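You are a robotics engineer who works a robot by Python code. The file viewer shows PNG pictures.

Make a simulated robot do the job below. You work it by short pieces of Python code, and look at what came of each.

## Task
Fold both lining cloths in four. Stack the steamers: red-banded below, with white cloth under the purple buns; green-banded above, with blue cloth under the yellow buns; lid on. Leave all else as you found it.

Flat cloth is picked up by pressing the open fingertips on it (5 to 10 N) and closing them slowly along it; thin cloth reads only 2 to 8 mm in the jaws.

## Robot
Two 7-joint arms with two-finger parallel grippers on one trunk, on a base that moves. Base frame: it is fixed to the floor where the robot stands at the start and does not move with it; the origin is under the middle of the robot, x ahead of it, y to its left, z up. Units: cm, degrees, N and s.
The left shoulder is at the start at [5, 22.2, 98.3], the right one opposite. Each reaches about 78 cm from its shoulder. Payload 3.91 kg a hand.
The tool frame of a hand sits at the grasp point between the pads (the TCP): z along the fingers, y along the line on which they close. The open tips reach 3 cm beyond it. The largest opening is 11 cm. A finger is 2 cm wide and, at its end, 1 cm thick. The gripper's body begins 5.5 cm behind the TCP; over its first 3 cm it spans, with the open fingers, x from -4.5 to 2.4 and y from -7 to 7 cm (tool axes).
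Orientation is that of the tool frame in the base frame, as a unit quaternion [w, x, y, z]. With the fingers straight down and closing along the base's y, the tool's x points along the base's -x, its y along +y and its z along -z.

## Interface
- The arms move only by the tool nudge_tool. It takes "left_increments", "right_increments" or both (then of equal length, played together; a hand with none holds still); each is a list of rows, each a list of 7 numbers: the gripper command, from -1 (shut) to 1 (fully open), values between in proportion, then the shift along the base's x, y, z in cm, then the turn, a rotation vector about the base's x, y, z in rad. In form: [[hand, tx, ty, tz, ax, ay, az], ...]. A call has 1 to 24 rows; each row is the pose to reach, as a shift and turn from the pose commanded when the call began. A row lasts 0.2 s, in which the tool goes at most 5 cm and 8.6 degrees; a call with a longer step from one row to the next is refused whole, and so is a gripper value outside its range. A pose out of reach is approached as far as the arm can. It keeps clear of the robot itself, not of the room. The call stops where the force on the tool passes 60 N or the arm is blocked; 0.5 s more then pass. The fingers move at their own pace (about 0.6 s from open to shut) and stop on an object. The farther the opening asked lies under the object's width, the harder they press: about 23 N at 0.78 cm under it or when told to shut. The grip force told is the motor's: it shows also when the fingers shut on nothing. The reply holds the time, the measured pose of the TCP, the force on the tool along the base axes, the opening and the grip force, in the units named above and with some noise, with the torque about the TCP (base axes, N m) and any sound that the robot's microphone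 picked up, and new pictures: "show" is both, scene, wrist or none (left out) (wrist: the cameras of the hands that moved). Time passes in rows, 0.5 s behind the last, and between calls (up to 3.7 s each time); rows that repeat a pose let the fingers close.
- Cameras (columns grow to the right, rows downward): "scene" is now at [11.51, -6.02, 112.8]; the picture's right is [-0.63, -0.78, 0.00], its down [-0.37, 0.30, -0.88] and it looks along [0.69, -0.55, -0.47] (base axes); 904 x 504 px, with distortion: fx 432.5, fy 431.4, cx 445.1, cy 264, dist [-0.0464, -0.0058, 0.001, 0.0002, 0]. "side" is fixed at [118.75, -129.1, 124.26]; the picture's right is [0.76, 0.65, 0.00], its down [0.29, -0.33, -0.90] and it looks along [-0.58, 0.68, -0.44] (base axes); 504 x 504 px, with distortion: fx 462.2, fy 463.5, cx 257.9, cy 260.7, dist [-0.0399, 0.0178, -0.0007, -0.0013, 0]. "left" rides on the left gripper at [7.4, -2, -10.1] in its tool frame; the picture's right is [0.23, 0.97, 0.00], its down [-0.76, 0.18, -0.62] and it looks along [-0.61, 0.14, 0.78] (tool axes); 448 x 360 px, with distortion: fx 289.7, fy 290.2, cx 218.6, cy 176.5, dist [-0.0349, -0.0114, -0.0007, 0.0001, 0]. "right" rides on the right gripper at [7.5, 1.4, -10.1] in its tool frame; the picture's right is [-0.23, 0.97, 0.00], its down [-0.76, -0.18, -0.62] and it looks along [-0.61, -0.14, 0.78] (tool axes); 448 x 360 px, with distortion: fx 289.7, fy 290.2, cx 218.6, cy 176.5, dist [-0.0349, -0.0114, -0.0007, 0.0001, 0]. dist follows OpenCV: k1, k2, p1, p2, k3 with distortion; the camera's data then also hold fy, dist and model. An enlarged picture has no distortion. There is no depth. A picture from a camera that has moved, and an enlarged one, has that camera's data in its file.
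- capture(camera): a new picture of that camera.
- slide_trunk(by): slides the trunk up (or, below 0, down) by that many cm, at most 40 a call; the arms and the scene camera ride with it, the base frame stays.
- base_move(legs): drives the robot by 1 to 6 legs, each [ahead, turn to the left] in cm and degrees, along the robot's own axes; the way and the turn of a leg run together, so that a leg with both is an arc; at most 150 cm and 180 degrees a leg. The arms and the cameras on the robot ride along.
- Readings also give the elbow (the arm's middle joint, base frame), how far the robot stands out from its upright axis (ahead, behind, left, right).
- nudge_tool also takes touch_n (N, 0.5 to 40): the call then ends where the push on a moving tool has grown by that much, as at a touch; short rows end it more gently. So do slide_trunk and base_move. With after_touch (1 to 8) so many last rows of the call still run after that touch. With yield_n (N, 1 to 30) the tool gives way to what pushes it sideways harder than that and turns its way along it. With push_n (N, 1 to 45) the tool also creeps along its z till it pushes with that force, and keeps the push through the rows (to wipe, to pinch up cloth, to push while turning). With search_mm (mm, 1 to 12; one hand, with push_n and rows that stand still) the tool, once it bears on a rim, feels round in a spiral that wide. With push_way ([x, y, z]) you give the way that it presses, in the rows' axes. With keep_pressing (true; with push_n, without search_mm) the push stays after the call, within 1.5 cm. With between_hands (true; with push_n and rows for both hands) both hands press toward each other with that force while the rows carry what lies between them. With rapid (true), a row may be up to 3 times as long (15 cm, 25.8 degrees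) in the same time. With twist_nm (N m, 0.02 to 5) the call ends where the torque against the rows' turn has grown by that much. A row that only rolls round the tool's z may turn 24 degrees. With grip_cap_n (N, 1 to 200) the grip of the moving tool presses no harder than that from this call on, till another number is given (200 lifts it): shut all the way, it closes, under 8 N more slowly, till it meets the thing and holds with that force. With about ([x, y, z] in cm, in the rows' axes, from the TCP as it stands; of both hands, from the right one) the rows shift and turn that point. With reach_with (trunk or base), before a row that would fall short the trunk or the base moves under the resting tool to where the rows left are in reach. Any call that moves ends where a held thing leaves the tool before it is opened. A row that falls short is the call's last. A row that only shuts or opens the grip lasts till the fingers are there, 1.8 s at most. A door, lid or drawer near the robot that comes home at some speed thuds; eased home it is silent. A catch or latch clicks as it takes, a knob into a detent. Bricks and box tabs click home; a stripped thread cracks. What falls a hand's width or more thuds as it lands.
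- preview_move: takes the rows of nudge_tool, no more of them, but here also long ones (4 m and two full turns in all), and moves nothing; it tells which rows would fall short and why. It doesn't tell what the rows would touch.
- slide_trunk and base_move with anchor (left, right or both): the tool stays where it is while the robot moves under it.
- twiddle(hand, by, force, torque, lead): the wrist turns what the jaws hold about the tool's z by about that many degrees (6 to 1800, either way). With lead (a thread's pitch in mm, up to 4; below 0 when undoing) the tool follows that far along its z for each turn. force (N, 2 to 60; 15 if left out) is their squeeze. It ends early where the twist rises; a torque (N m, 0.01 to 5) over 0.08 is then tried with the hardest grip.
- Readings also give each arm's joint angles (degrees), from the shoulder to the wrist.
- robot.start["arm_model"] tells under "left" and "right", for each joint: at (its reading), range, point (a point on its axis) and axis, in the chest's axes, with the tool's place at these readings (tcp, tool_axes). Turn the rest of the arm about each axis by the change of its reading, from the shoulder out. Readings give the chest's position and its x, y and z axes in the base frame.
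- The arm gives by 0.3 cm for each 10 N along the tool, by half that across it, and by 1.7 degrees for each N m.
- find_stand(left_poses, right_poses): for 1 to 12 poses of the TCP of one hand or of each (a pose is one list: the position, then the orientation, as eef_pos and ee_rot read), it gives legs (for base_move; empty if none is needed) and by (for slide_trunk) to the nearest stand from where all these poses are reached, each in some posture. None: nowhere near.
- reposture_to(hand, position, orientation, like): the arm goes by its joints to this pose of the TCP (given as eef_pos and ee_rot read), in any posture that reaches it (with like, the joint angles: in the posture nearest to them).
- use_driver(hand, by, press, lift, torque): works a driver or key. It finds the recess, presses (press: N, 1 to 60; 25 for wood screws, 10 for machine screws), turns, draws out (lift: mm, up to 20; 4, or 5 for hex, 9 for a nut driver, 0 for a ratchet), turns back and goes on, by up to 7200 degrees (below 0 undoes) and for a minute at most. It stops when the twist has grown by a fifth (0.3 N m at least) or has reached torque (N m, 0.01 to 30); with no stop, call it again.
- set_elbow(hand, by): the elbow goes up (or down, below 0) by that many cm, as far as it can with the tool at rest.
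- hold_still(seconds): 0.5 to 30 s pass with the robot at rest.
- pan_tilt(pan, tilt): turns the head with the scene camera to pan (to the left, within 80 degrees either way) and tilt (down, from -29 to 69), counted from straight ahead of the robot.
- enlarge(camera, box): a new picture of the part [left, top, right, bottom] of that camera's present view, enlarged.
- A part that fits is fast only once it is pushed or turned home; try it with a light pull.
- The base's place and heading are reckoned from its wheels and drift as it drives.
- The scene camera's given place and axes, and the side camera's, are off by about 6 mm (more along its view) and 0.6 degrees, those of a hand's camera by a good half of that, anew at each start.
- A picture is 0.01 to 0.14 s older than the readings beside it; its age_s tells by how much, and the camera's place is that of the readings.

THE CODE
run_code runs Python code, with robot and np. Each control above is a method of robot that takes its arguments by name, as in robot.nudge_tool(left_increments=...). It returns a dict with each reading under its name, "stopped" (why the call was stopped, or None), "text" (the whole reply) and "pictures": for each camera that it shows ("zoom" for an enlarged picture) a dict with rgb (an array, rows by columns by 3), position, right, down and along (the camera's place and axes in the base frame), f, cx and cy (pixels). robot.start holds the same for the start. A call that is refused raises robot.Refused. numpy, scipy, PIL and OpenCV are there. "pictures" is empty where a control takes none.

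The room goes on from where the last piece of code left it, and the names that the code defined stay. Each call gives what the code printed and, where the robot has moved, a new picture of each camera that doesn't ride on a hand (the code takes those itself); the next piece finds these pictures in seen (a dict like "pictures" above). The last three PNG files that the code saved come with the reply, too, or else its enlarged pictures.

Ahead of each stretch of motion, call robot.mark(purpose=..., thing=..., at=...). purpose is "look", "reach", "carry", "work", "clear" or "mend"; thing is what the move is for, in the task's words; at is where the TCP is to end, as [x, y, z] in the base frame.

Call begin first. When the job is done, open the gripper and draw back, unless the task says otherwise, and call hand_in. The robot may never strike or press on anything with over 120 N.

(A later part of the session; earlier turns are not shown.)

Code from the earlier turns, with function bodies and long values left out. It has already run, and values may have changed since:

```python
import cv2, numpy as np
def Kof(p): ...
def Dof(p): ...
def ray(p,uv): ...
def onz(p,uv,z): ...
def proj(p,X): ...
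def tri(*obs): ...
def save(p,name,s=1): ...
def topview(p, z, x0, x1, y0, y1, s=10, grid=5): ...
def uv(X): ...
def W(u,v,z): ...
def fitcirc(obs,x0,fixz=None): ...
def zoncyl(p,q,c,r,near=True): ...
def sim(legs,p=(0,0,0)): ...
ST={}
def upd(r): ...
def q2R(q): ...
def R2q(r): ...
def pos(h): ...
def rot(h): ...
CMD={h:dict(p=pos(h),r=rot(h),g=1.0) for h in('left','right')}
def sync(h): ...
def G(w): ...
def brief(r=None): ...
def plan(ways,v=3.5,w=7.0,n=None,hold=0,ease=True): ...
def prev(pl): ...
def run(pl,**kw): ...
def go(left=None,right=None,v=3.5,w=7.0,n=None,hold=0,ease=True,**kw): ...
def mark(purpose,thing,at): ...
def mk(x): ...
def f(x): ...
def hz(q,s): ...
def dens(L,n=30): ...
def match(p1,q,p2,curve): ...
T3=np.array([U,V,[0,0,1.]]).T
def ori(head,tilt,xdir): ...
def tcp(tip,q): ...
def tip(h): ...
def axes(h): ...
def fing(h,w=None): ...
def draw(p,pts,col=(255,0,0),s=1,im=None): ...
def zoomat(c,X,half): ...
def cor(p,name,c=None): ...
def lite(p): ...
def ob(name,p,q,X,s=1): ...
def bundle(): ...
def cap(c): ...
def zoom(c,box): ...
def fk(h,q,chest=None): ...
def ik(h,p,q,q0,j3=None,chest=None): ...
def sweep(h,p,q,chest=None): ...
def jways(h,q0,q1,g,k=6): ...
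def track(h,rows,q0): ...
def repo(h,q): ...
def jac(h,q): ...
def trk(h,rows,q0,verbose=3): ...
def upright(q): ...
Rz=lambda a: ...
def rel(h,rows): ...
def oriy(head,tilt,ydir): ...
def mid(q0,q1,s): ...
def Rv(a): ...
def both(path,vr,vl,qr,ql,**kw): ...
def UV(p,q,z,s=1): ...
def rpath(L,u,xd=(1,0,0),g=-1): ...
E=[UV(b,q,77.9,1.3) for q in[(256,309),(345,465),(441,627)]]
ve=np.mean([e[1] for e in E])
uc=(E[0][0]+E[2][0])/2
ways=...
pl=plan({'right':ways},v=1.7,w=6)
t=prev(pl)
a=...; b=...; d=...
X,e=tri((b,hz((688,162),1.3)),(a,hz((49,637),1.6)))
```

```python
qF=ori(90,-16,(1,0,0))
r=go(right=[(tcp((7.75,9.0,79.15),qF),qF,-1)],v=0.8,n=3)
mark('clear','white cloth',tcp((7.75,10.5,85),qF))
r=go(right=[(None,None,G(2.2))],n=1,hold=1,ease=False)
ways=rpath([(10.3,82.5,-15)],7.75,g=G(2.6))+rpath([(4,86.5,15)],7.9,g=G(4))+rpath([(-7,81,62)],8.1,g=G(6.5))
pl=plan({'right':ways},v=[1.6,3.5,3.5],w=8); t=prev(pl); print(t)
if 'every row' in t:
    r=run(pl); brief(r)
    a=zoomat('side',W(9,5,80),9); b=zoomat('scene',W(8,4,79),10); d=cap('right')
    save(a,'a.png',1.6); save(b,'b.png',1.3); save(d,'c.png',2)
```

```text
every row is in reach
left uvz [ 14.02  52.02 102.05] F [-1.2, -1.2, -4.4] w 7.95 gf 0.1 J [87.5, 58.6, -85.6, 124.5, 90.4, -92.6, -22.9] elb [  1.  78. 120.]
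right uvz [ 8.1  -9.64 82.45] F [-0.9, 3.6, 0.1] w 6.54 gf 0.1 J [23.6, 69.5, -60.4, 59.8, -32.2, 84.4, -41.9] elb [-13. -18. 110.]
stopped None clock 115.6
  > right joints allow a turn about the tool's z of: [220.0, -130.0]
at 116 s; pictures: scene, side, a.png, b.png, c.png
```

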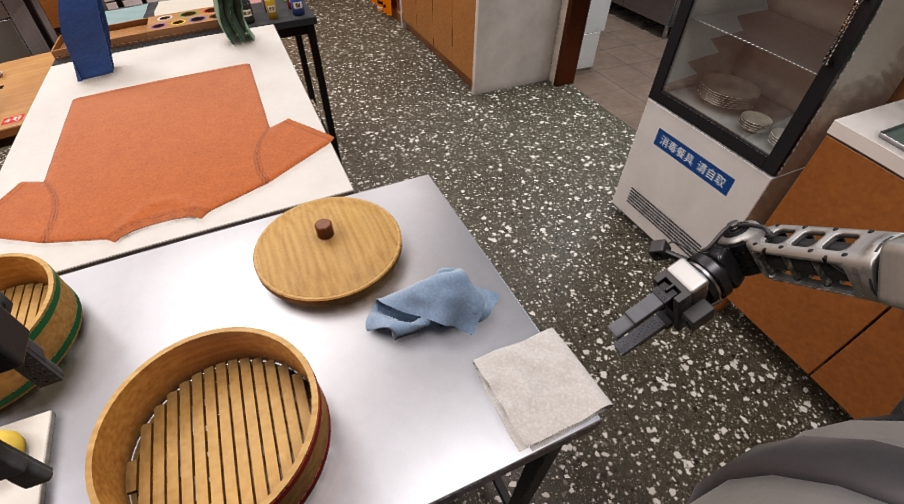

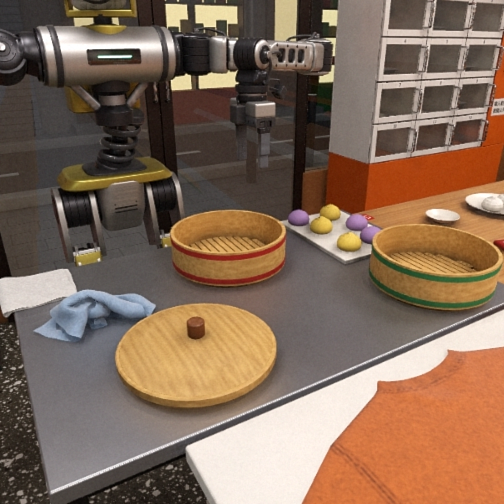

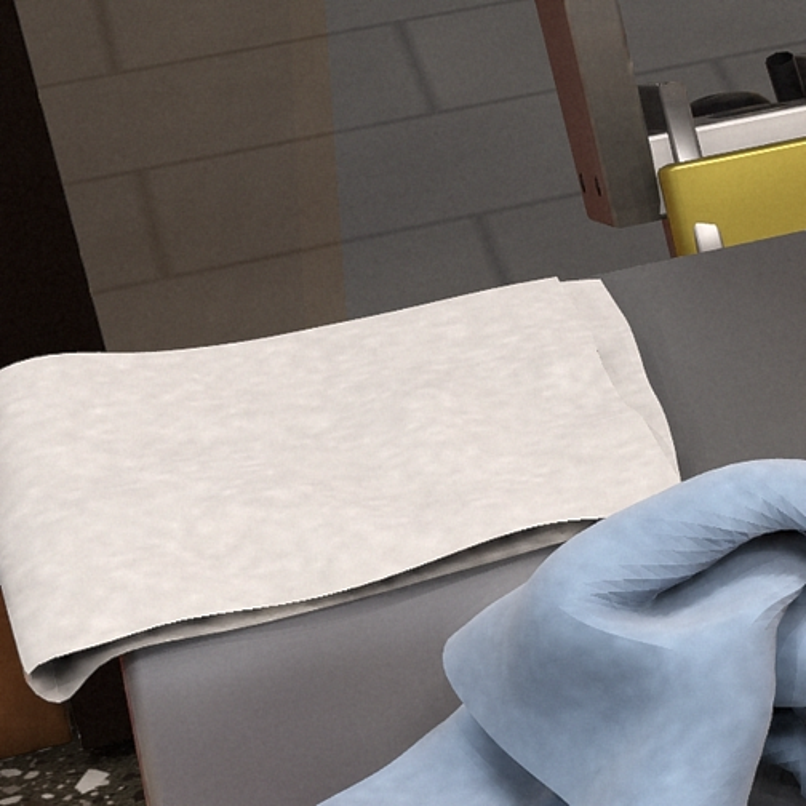

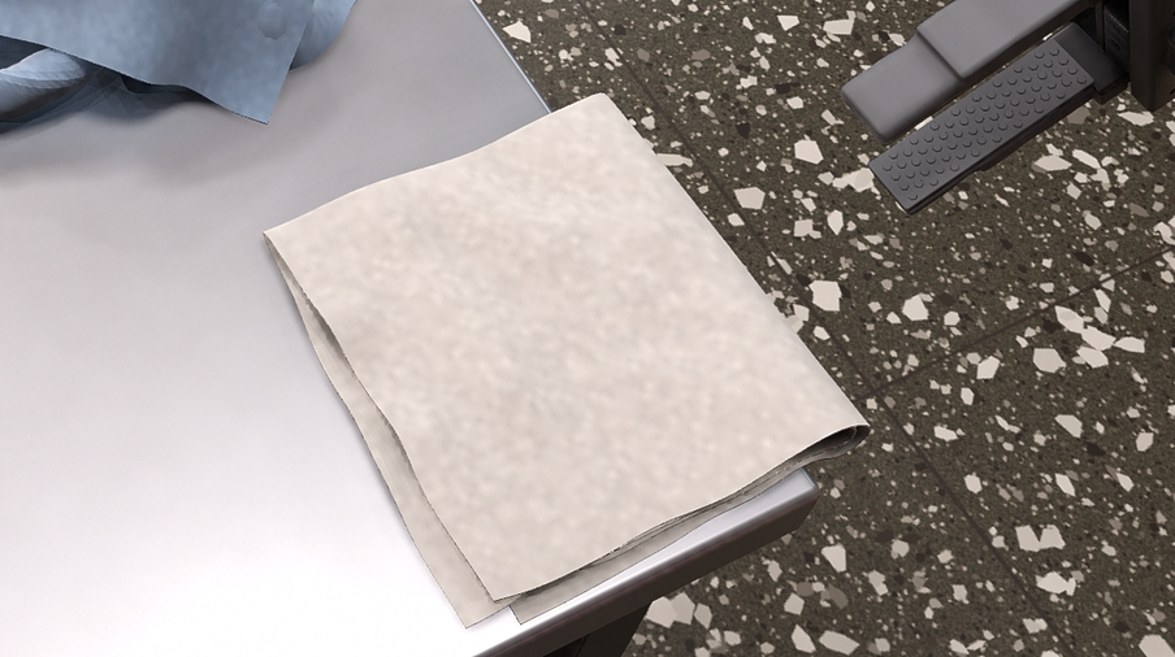

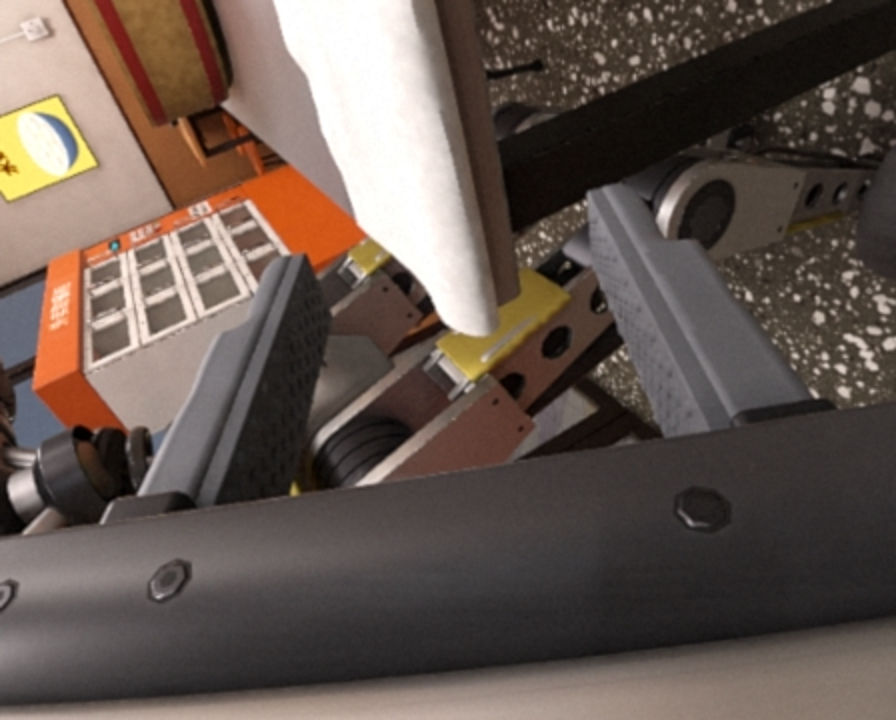

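```python
brief(); print(tip('right'))
b=zoomat('scene',W(8,4,79),10); d=cap('right'); S4=cap('scene')
print('corners',[UV(b,q,78.2,1.3)[:2] for q in[(263,232),(603,93),(868,428),(468,628),(521,624),(495,601)]])
zs=zoom('side',[160,180,300,320]); zc_=zoom('scene',[70,315,350,504]); cl=cap('left')
save(zs,'a.png',2); save(zc_,'b.png',1.5); save(cl,'c.png',2)
```

```text
left uvz [ 14.02  52.02 102.05] F [-1.2, -1.2, -4.4] w 7.95 gf 0.1 J [87.5, 58.6, -85.6, 124.5, 90.4, -92.6, -22.9] elb [  1.  78. 120.]
right uvz [ 8.1  -9.64 82.45] F [-0.9, 3.6, 0.1] w 6.54 gf 0.1 J [23.6, 69.5, -60.4, 59.8, -32.2, 84.4, -41.9] elb [-13. -18. 110.]
stopped None clock 115.6
[ 8.09 -6.99 81.04]
corners [array([15.44, 11.33]), array([15.35, -2.  ]), array([ 1.74, -2.42]), array([ 1.77, 11.8 ]), array([ 1.23, 10.37]), array([ 2.09, 10.7 ])]
at 116 s; pictures: a.png, b.png, c.png
```

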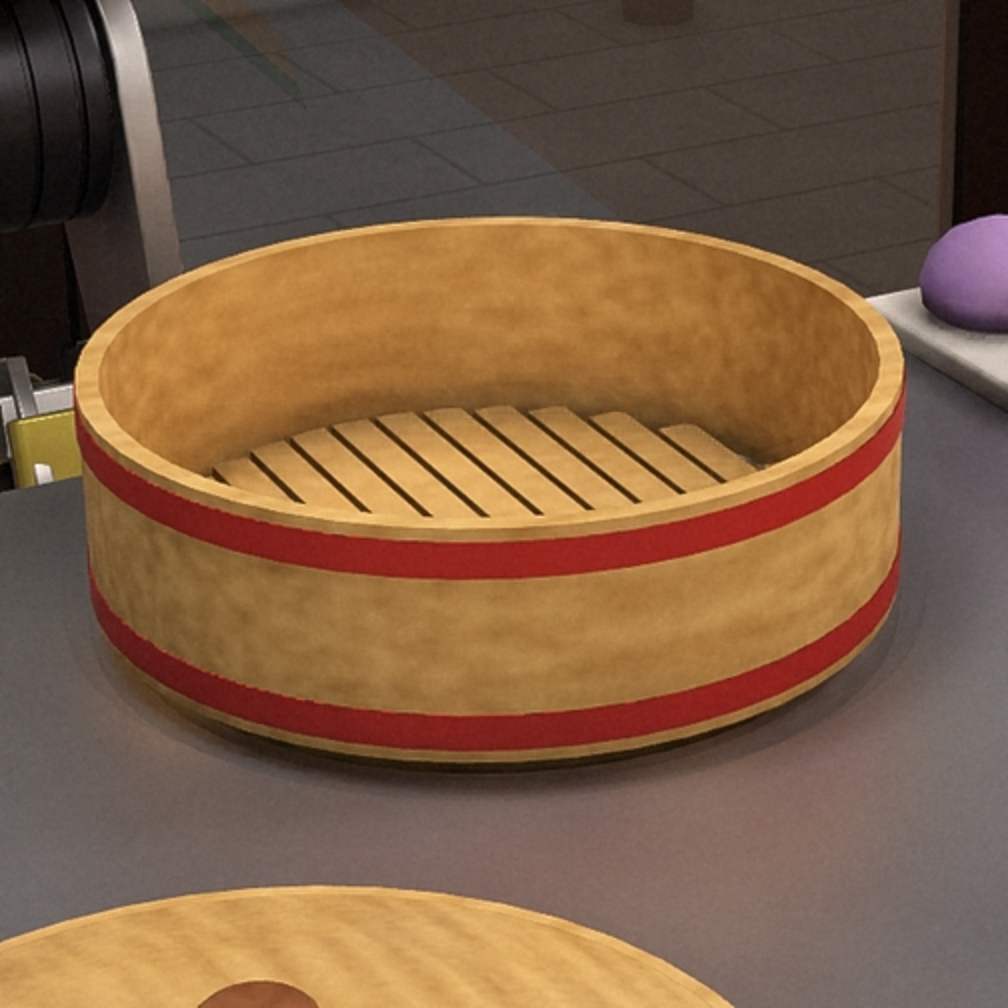

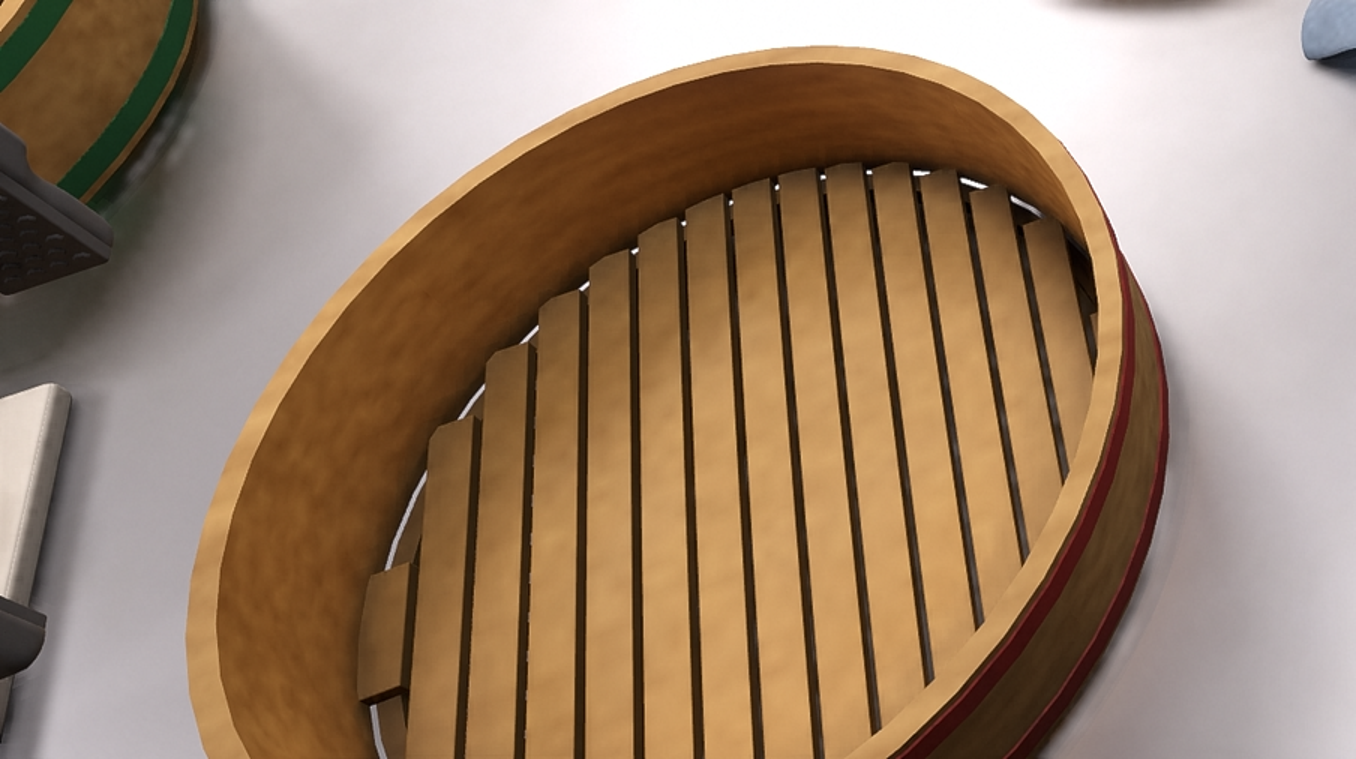

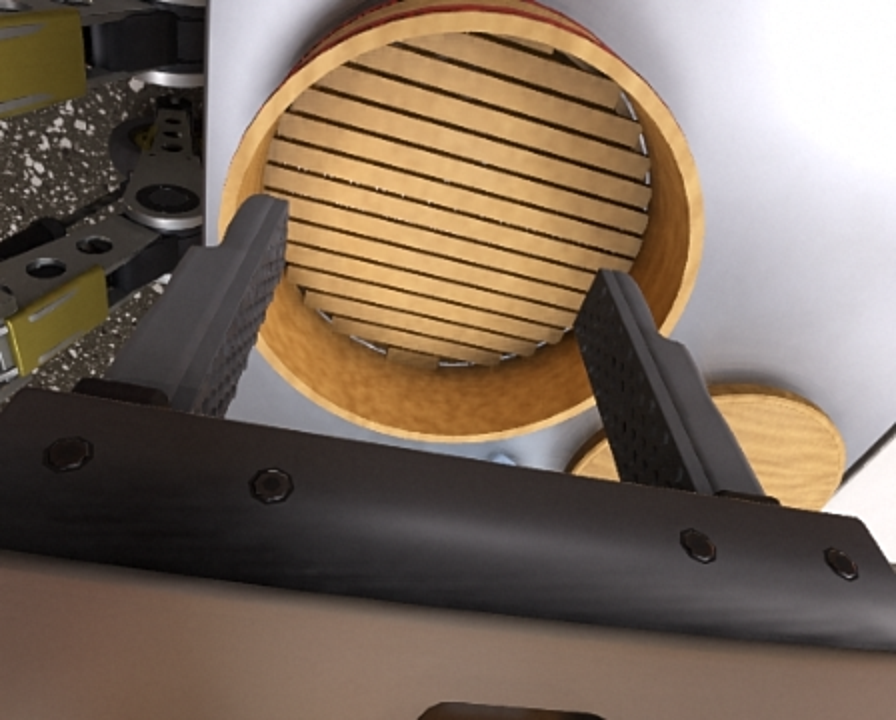

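```python
rA=[hz(q,2) for q in[(99,385),(150,311),(300,248),(500,227),(700,253),(830,309),(880,375),(800,468),(650,510),(500,519),(300,504),(150,450)]]
rB=[hz(q,1.5) for q in[(217,640),(245,480),(330,333),(440,213),(600,112),(800,63),(940,85),(1040,155),(1085,240),(1096,370),(1060,500),(970,640),(870,738)]]
rC=[hz(q,2) for q in[(282,112),(350,59),(450,33),(550,47),(640,108),(688,200),(682,280),(550,418),(450,435),(350,412),(290,369)]]
x,e=fitcirc([(zs,rA),(zc_,rB),(cl,rC)],[52,-61,86,11.6]); RED=uv(x[:3]); print('rim',RED,x[3],e)
for o in([(zs,rA)],[(zc_,rB)],[(cl,rC)]):
    y,e=fitcirc(o,x,fixz=x[2]); print(uv(y[:3])[:2],y[3],e)
fB=[hz(q,1.5) for q in[(358,698),(368,578),(429,438),(486,360),(539,305),(589,266),(685,208),(779,175),(860,163),(955,169),(1040,219)]]
fC=[hz(q,2) for q in[(305,303),(345,333),(400,361),(470,365),(530,350),(640,235),(650,180),(635,120)]]
fA=[hz(q,2) for q in[(255,451),(335,424),(430,407),(510,405),(560,407),(620,413),(690,425)]]
y,e=fitcirc([(zs,fA),(zc_,fB),(cl,fC)],[52,-61,79.5,11.3]); print('floor',uv(y[:3]),y[3],e)
```

```text
rim [16.98 44.01 85.93] 11.687799081265679 0.8376143963150913
[16.89 43.78] 11.537184641224421 0.5816845470000942
[17.11 44.04] 11.790333463125528 0.09112060690924473
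[16.91 44.16] 11.692191121423049 0.07475343886349783
floor [17.01 44.22 79.55] 11.538895299295485 0.5082534431647083
at 116 s; pictures: none, as the robot has not moved
```

```python
RED=np.array([17.0,44.1,85.9]); ZF=79.55
qE=ori(90,68,(1,0,0)); tE=np.array([8.5,-0.35,78.05]); zt=T3.T@qE.apply([0,0,1])
pl=plan({'right':[(tcp(tE-3*zt+[0,0,-0.2],qE),qE,G(5.6)),(tcp(tE,qE),qE,G(5.2))]},v=1.6); t=prev(pl); print(t)
mark('reach','white cloth, folded',tcp(tE,qE))
r=run(pl); print(r['stopped'],tip('right'))
r=go(right=[(None,None,-1)],n=1,hold=1,ease=False); print(ST['right_gripper_width'],ST['right_gripper_force'],ST['right_contact_force'])
d=cap('right'); save(d,'b.png',1.6)
ways=rpath([(-0.8,82,62)],8.5)+rpath([(2,92,52)],9.5)+rpath([(24,100,48)],13.5)+rpath([(45.5,98.5,45)],17)
wl=[(W(14,53,102.5),None,None),(W(13,58,104),None,None),(W(11,66,106),None,None),(W(10,72,106),None,None)]
pl=plan({'right':ways,'left':wl},v=[1.5,2.5,3,3],w=6); t=prev(pl); print(len(pl['right']),t); trk('right',pl['right'],ST['right_joint angles'],4); trk('left',pl['left'],ST['left_joint angles'],8)
if 'every row' in t and ST['right_gripper_width']>0.25:
    mark('carry','white cloth into the red-banded steamer',tcp((17,39.3,80.8),ori(90,18,(1,0,0))))
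    r=run(pl); brief(r)
    a=zoomat('side',W(17,46,90),14); d=cap('right')
    save(a,'a.png',1.8); save(d,'c.png',2)
```

```text
every row is in reach
None [ 8.44 -0.35 78.08]
0.32 22.8 [-1.0, 2.6, 3.6]
24 every row is in reach
3 [ 22.  75. -60.  79. -32.  71. -34.] [-14. -19. 112.]
7 [ 29.  88. -56. 103. -40.  63. -12.] [-16. -20. 118.]
11 [ 38.  80. -51. 118. -55.  59.  17.] [-13. -20. 116.]
15 [ 51.  57. -56. 122. -79.  61.  52.] [ -4. -15. 110.]
19 [ 59.  33. -65. 114. -96.  62.  69.] [  5.  -6. 108.]
23 [  63.   15.  -71.  100. -104.   61.   75.] [  9.   3. 108.]
7 [ 90.  71. -84. 126.  93. -95. -33.] [ -4.  81. 120.]
15 [ 92.  86. -82. 125.  96. -98. -49.] [-12.  83. 121.]
23 [ 91.  94. -82. 120.  95. -98. -62.] [-16.  84. 121.]
left uvz [ 10.04  72.05 106.05] F [-2.7, -0.7, -4.3] w 7.95 gf 0.0 J [88.0, 93.8, -78.4, 120.0, 95.1, -98.3, -62.2] elb [-16.  84. 121.]
right uvz [ 17.01  43.38 100.62] F [0.1, 2.5, -1.8] w 0.29 gf 23.1 J [62.9, 14.9, -71.2, 99.9, -103.5, 60.3, 74.8] elb [  9.   3. 108.]
stopped None clock 123.9
  > left joints allow a turn about the tool's z of: [110.0, -230.0]
  > right joints allow a turn about the tool's z of: [100.0, -250.0]
at 125 s; pictures: scene, side, b.png, a.png, c.png
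```

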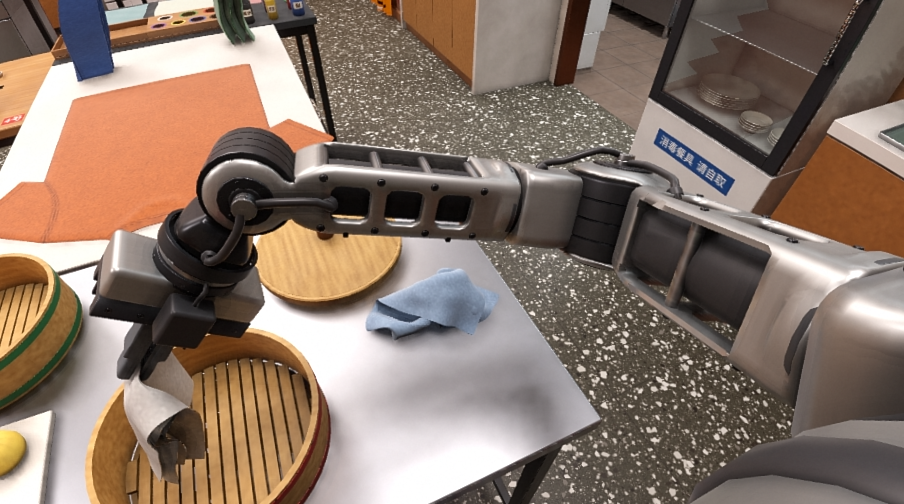

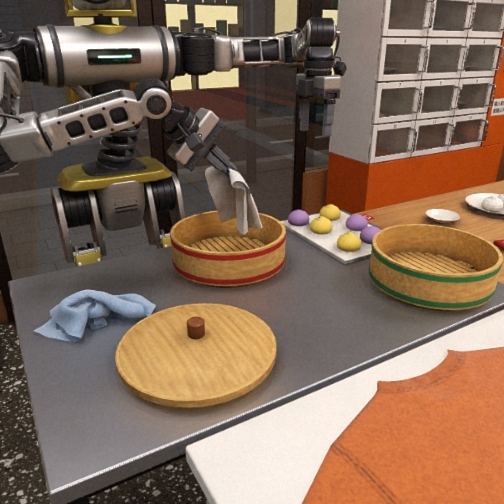

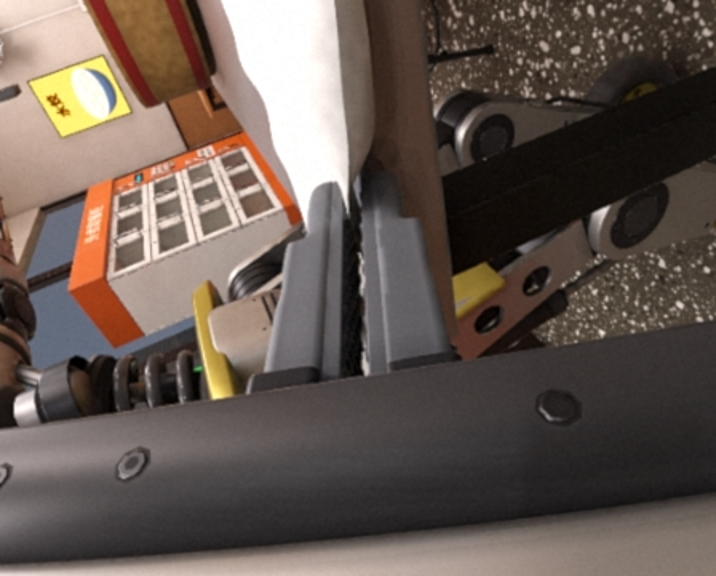

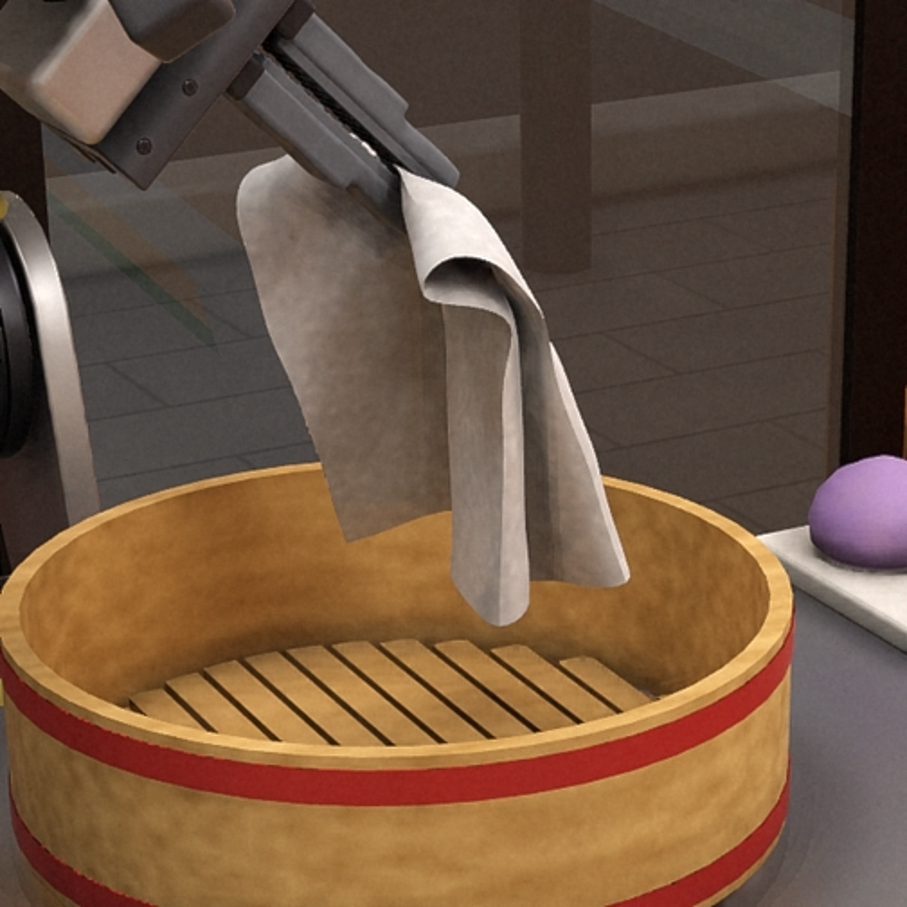

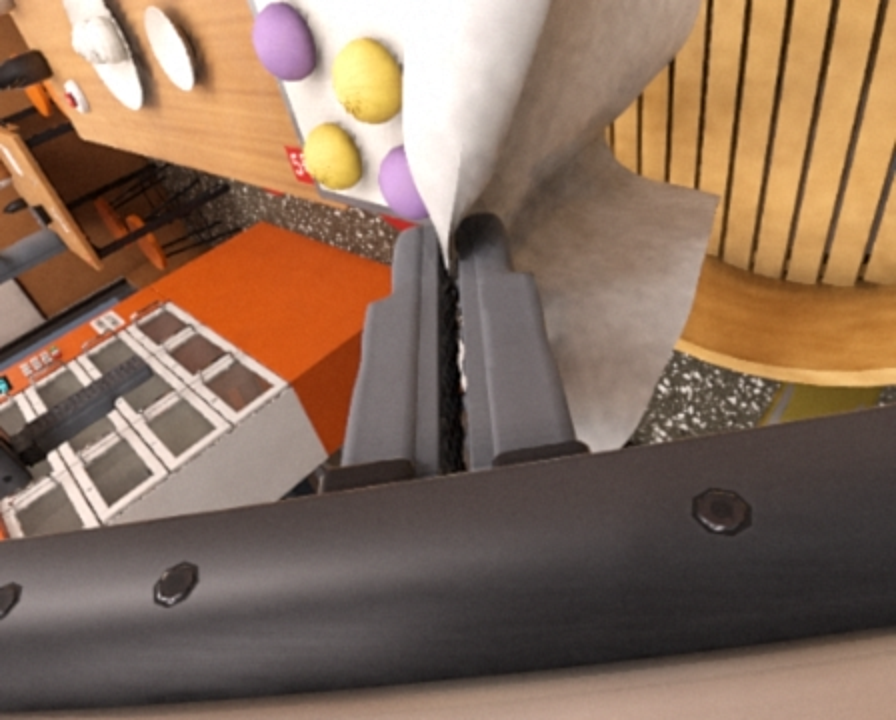

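```python
ways=rpath([(49,96,24),(51.3,93.2,2)],17)
pl=plan({'right':ways},v=1.5,w=5.5); t=prev(pl); print(t); trk('right',pl['right'],ST['right_joint angles'],4)
if 'every row' in t:
    r=run(pl); brief(r)
    a=zoomat('side',W(17,49,87),11); d=cap('right'); b=zoomat('scene',W(17,48,84),12); c=cap('left')
    save(a,'a.png',1.6); save(b,'b.png',1.2); save(np.hstack([c['rgb'],d['rgb']]),'c.png',1.6)
```

```text
every row is in reach
3 [  71.    1.  -78.   87. -105.   72.   81.] [ 11.  10. 111.]
7 [  78.  -17.  -84.   64. -103.   85.   79.] [ 10.  20. 115.]
9 [  79.  -25.  -86.   54. -103.   89.   77.] [  8.  23. 115.]
left uvz [ 10.05  72.01 106.08] F [0.0, 0.6, -4.6] w 7.95 gf 0.0 J [87.9, 93.8, -78.4, 120.1, 95.1, -98.2, -62.1] elb [-16.  84. 121.]
right uvz [17.08 50.95 96.35] F [-0.7, 0.8, -2.3] w 0.27 gf 23.3 J [79.8, -23.4, -87.7, 55.1, -100.7, 87.3, 77.1] elb [  9.  22. 116.]
stopped None clock 127.5
  > right joints allow a turn about the tool's z of: [90.0, -250.0]
at 129 s; pictures: scene, side, a.png, b.png, c.png
```

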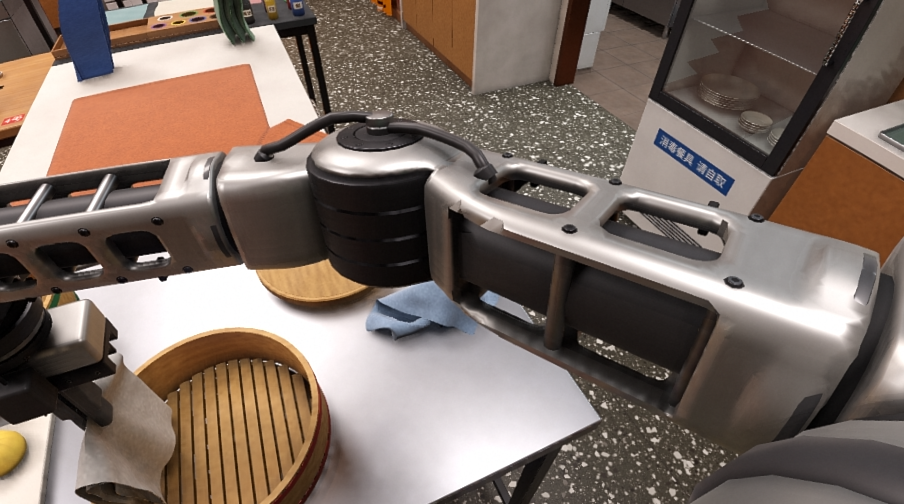

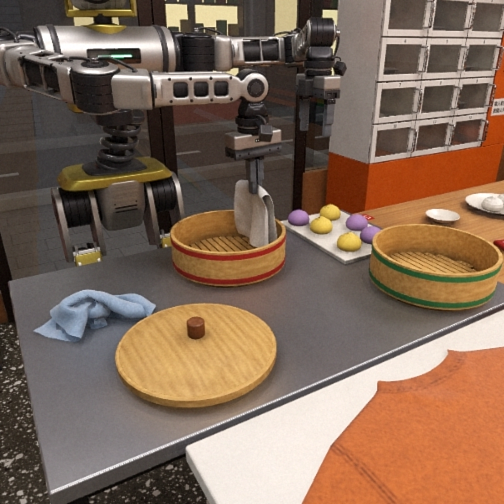

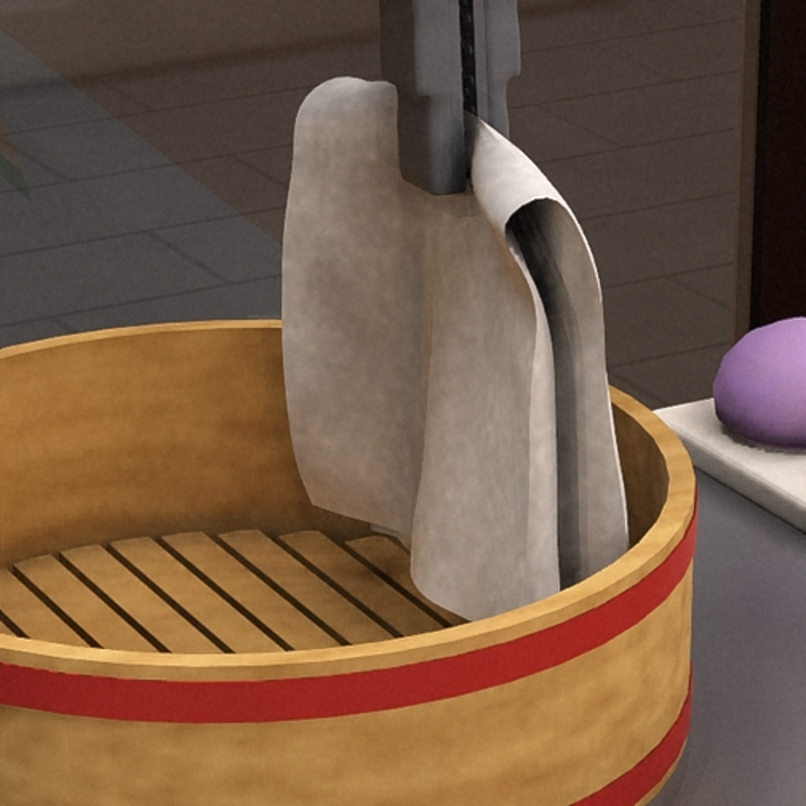

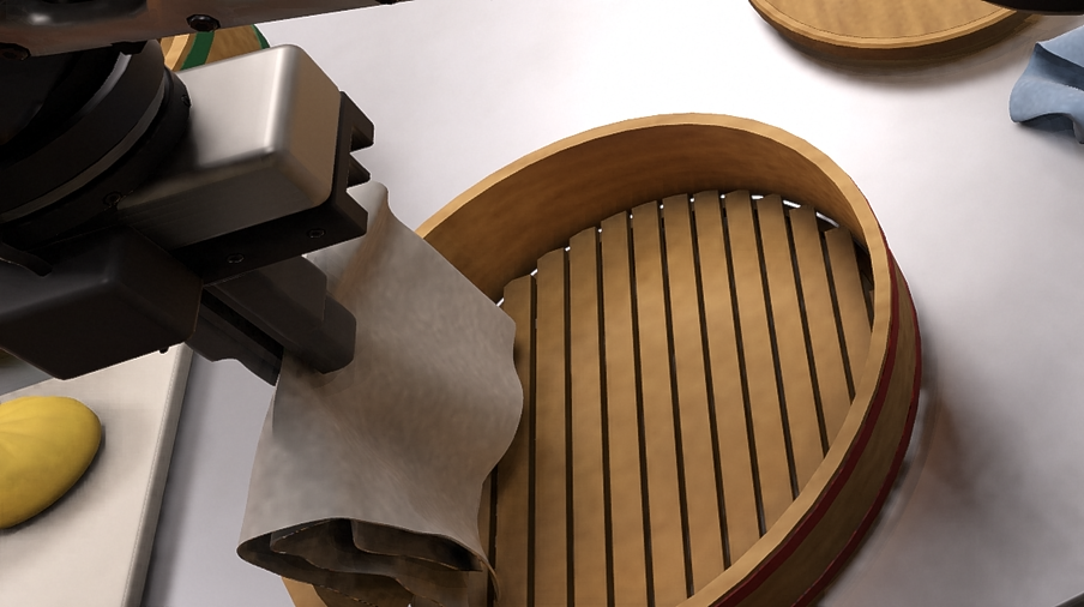

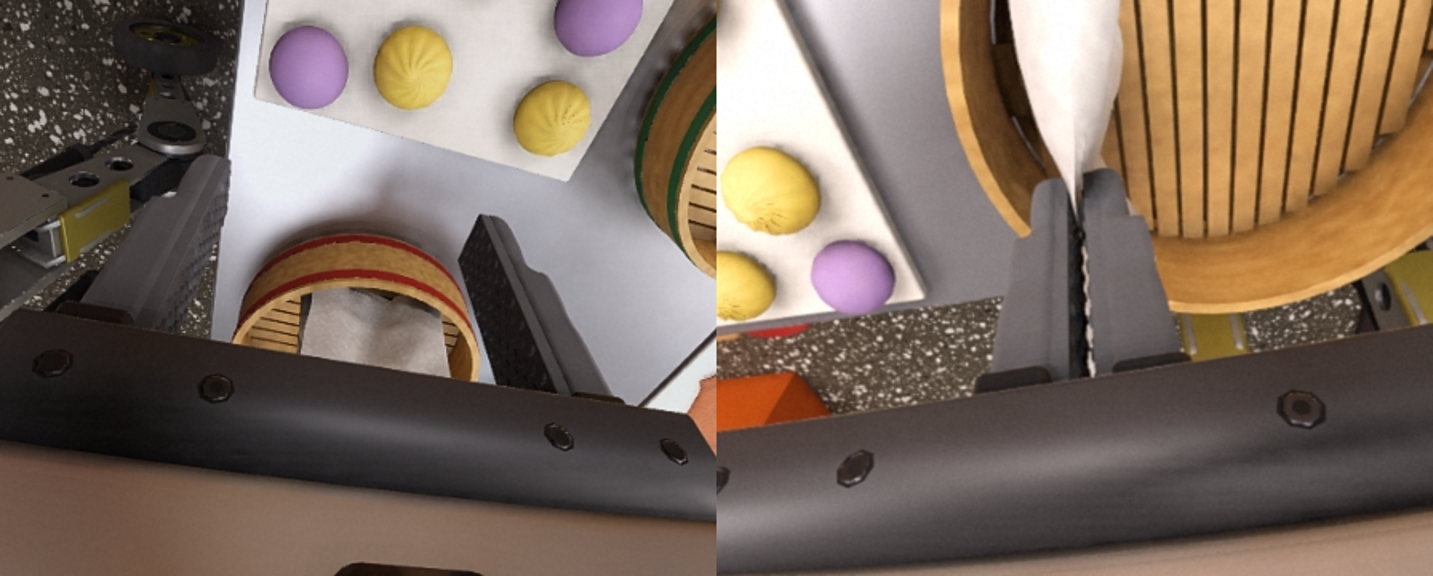

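```python
ways=rpath([(51.2,91.4,3),(47.3,90.0,10),(43.6,87.4,16),(40.6,84.2,18),(38.6,81.3,18)],17)
pl=plan({'right':ways},v=1.4,w=5.5); t=prev(pl); print(t); trk('right',pl['right'],ST['right_joint angles'],4)
mark('carry','white cloth into the red-banded steamer',ways[-1][0])
r=run(pl); brief(r)
a=zoomat('side',W(17,44,83),11); d=cap('right'); b=zoomat('scene',W(17,45,81),11); c=cap('left')
save(a,'a.png',1.6); save(b,'b.png',1.2); save(d,'c.png',2)
```

```text
every row is in reach
3 [  76.  -16.  -89.   65. -103.   82.   79.] [ 10.  19. 114.]
7 [  72.   -1.  -89.   81. -106.   74.   81.] [ 11.  11. 111.]
11 [  67.    8.  -91.   87. -109.   68.   78.] [ 10.   7. 109.]
15 [  64.   12.  -93.   87. -111.   64.   75.] [  9.   5. 107.]
left uvz [ 10.04  72.01 106.07] F [-0.2, 2.4, -3.5] w 7.95 gf 0.0 J [87.9, 93.8, -78.4, 120.1, 95.1, -98.2, -62.1] elb [-16.  84. 121.]
right uvz [17.   37.46 84.27] F [-1.6, 4.0, -0.3] w 0.27 gf 22.7 J [63.7, 12.7, -92.1, 88.1, -110.8, 63.4, 75.2] elb [  9.   4. 107.]
stopped None clock 132.6
  > right joints allow a turn about the tool's z of: [130.0, -250.0]
at 133 s; pictures: scene, side, a.png, b.png, c.png
```

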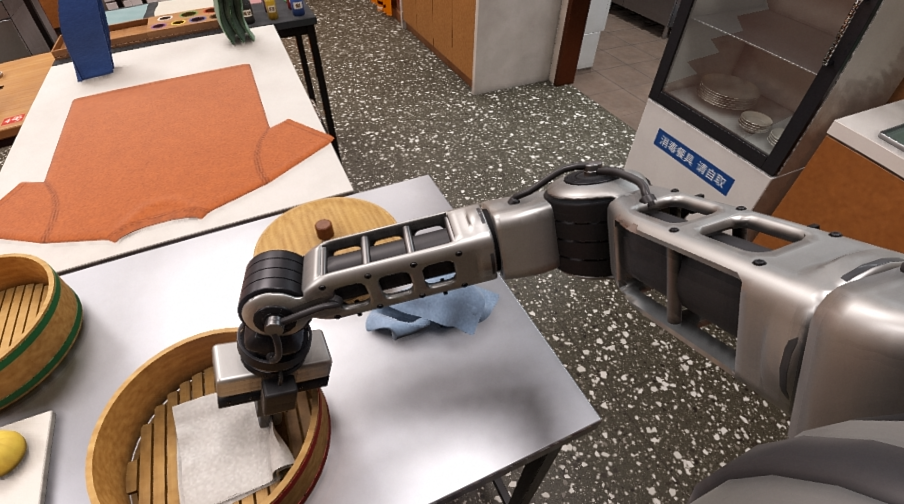

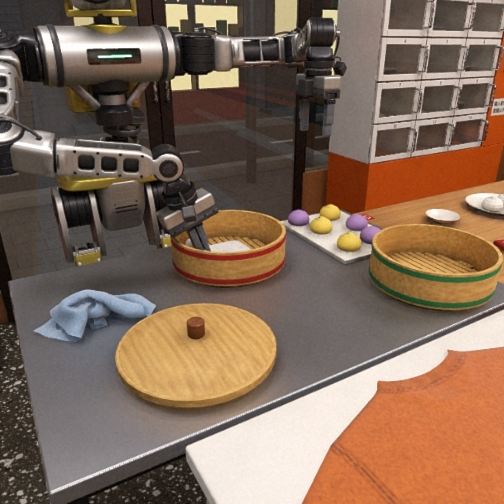

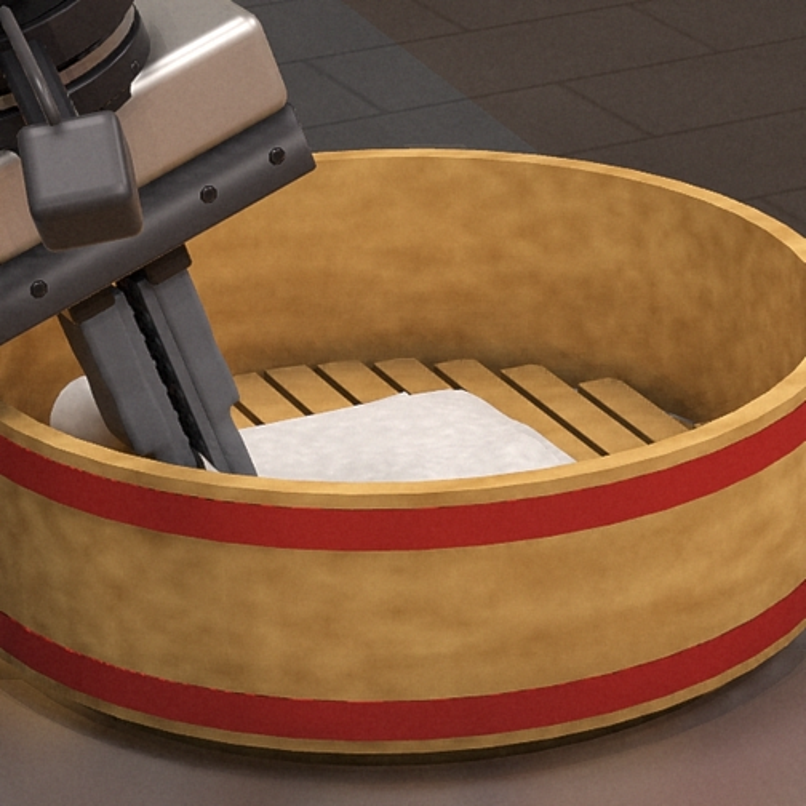

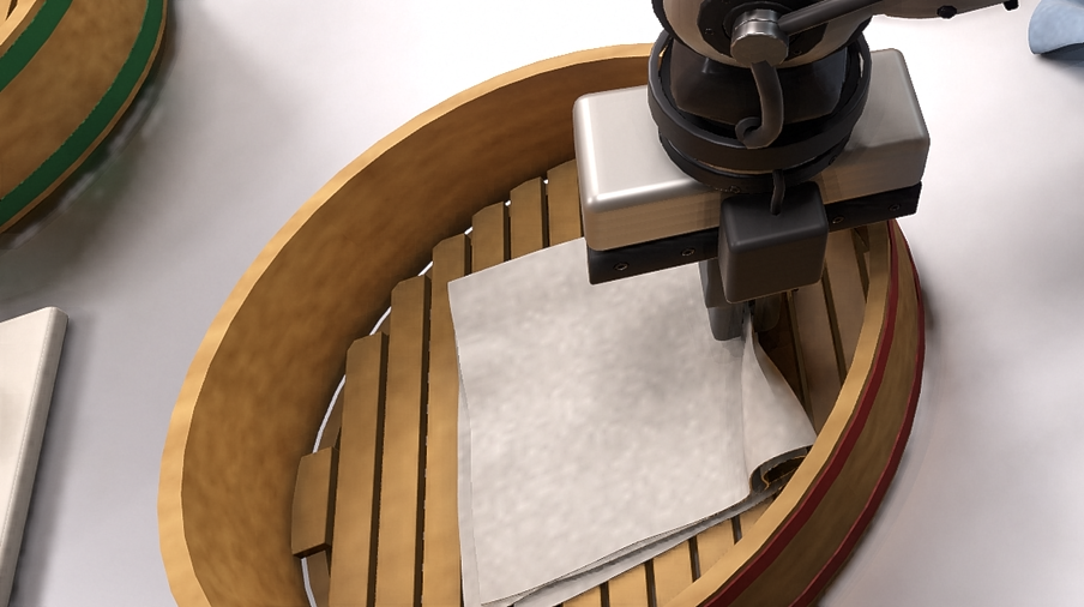

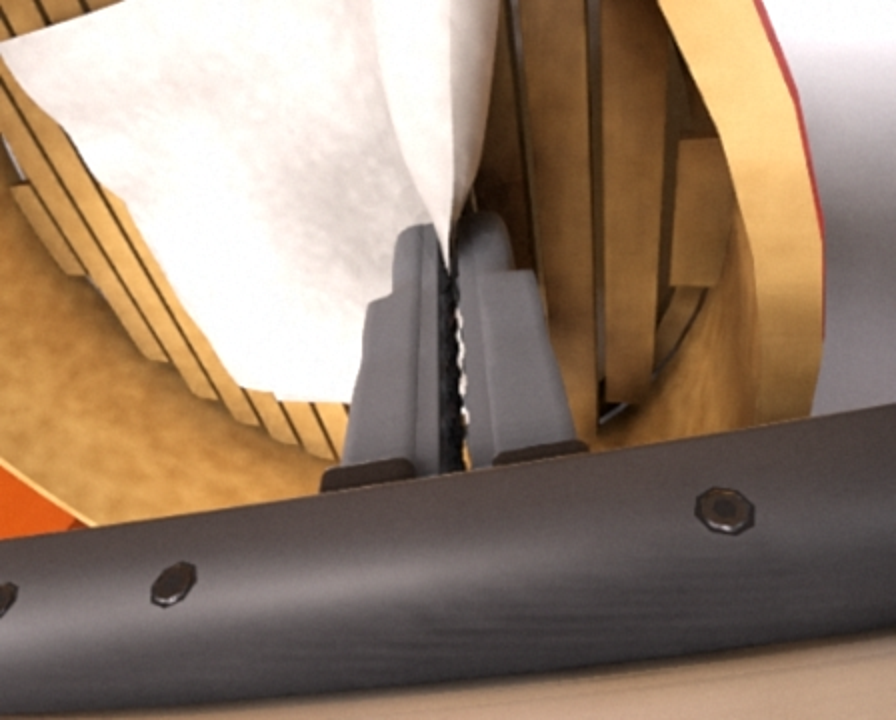

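```python
qF=CMD['right']['r']
r=go(right=[(tcp((17,38.7,80.95),qF),qF,-1)],n=2,ease=False)
mark('clear','white cloth',W(18,36,95))
r=go(right=[(None,None,G(3.0))],n=1,hold=1,ease=False)
qP=ori(90,0,(1,0,0))
ways=rpath([(37.3,84.5,16)],17,g=G(3.2))+rpath([(33,92,12)],18,g=G(3.6))+rpath([(14,92,4)],22,g=G(4))+[(tcp((23.8,3.2,86),qP),qP,G(4))]
pl=plan({'right':ways},v=[1.6,3,4,3.5],w=7); t=prev(pl); print(t); trk('right',pl['right'],ST['right_joint angles'],4)
if 'every row' in t:
    mark('reach','blue cloth corner',W(23.8,4,80.7))
    r=run(pl); brief(r)
    b=zoomat('scene',W(17,45,81),11); d=cap('right'); a=zoomat('side',W(24,8,80),8)
    save(b,'b.png',1.2); save(d,'c.png',2.2); save(a,'a.png',1.8)
```

```text
every row is in reach
3 [  70.   15.  -90.   94. -107.   71.   78.] [ 10.   3. 110.]
7 [ 77.  26. -87. 101. -99.  81.  73.] [  9.  -3. 114.]
11 [ 78.  45. -87. 100. -97.  83.  54.] [  4. -11. 116.]
15 [  73.   52.  -90.   92. -101.   77.   40.] [  1. -13. 115.]
left uvz [ 10.05  72.03 106.06] F [-0.8, -0.7, -2.8] w 7.95 gf 0.0 J [87.9, 93.8, -78.4, 120.1, 95.1, -98.2, -62.1] elb [-16.  84. 121.]
right uvz [23.82  2.94 89.08] F [-0.8, 1.6, -3.6] w 3.87 gf 0.0 J [72.6, 52.3, -88.8, 91.3, -100.3, 77.3, 38.8] elb [  1. -13. 114.]
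stopped None clock 137.9
  > right joints allow a turn about the tool's z of: [130.0, -210.0]
at 138 s; pictures: scene, side, b.png, c.png, a.png
```

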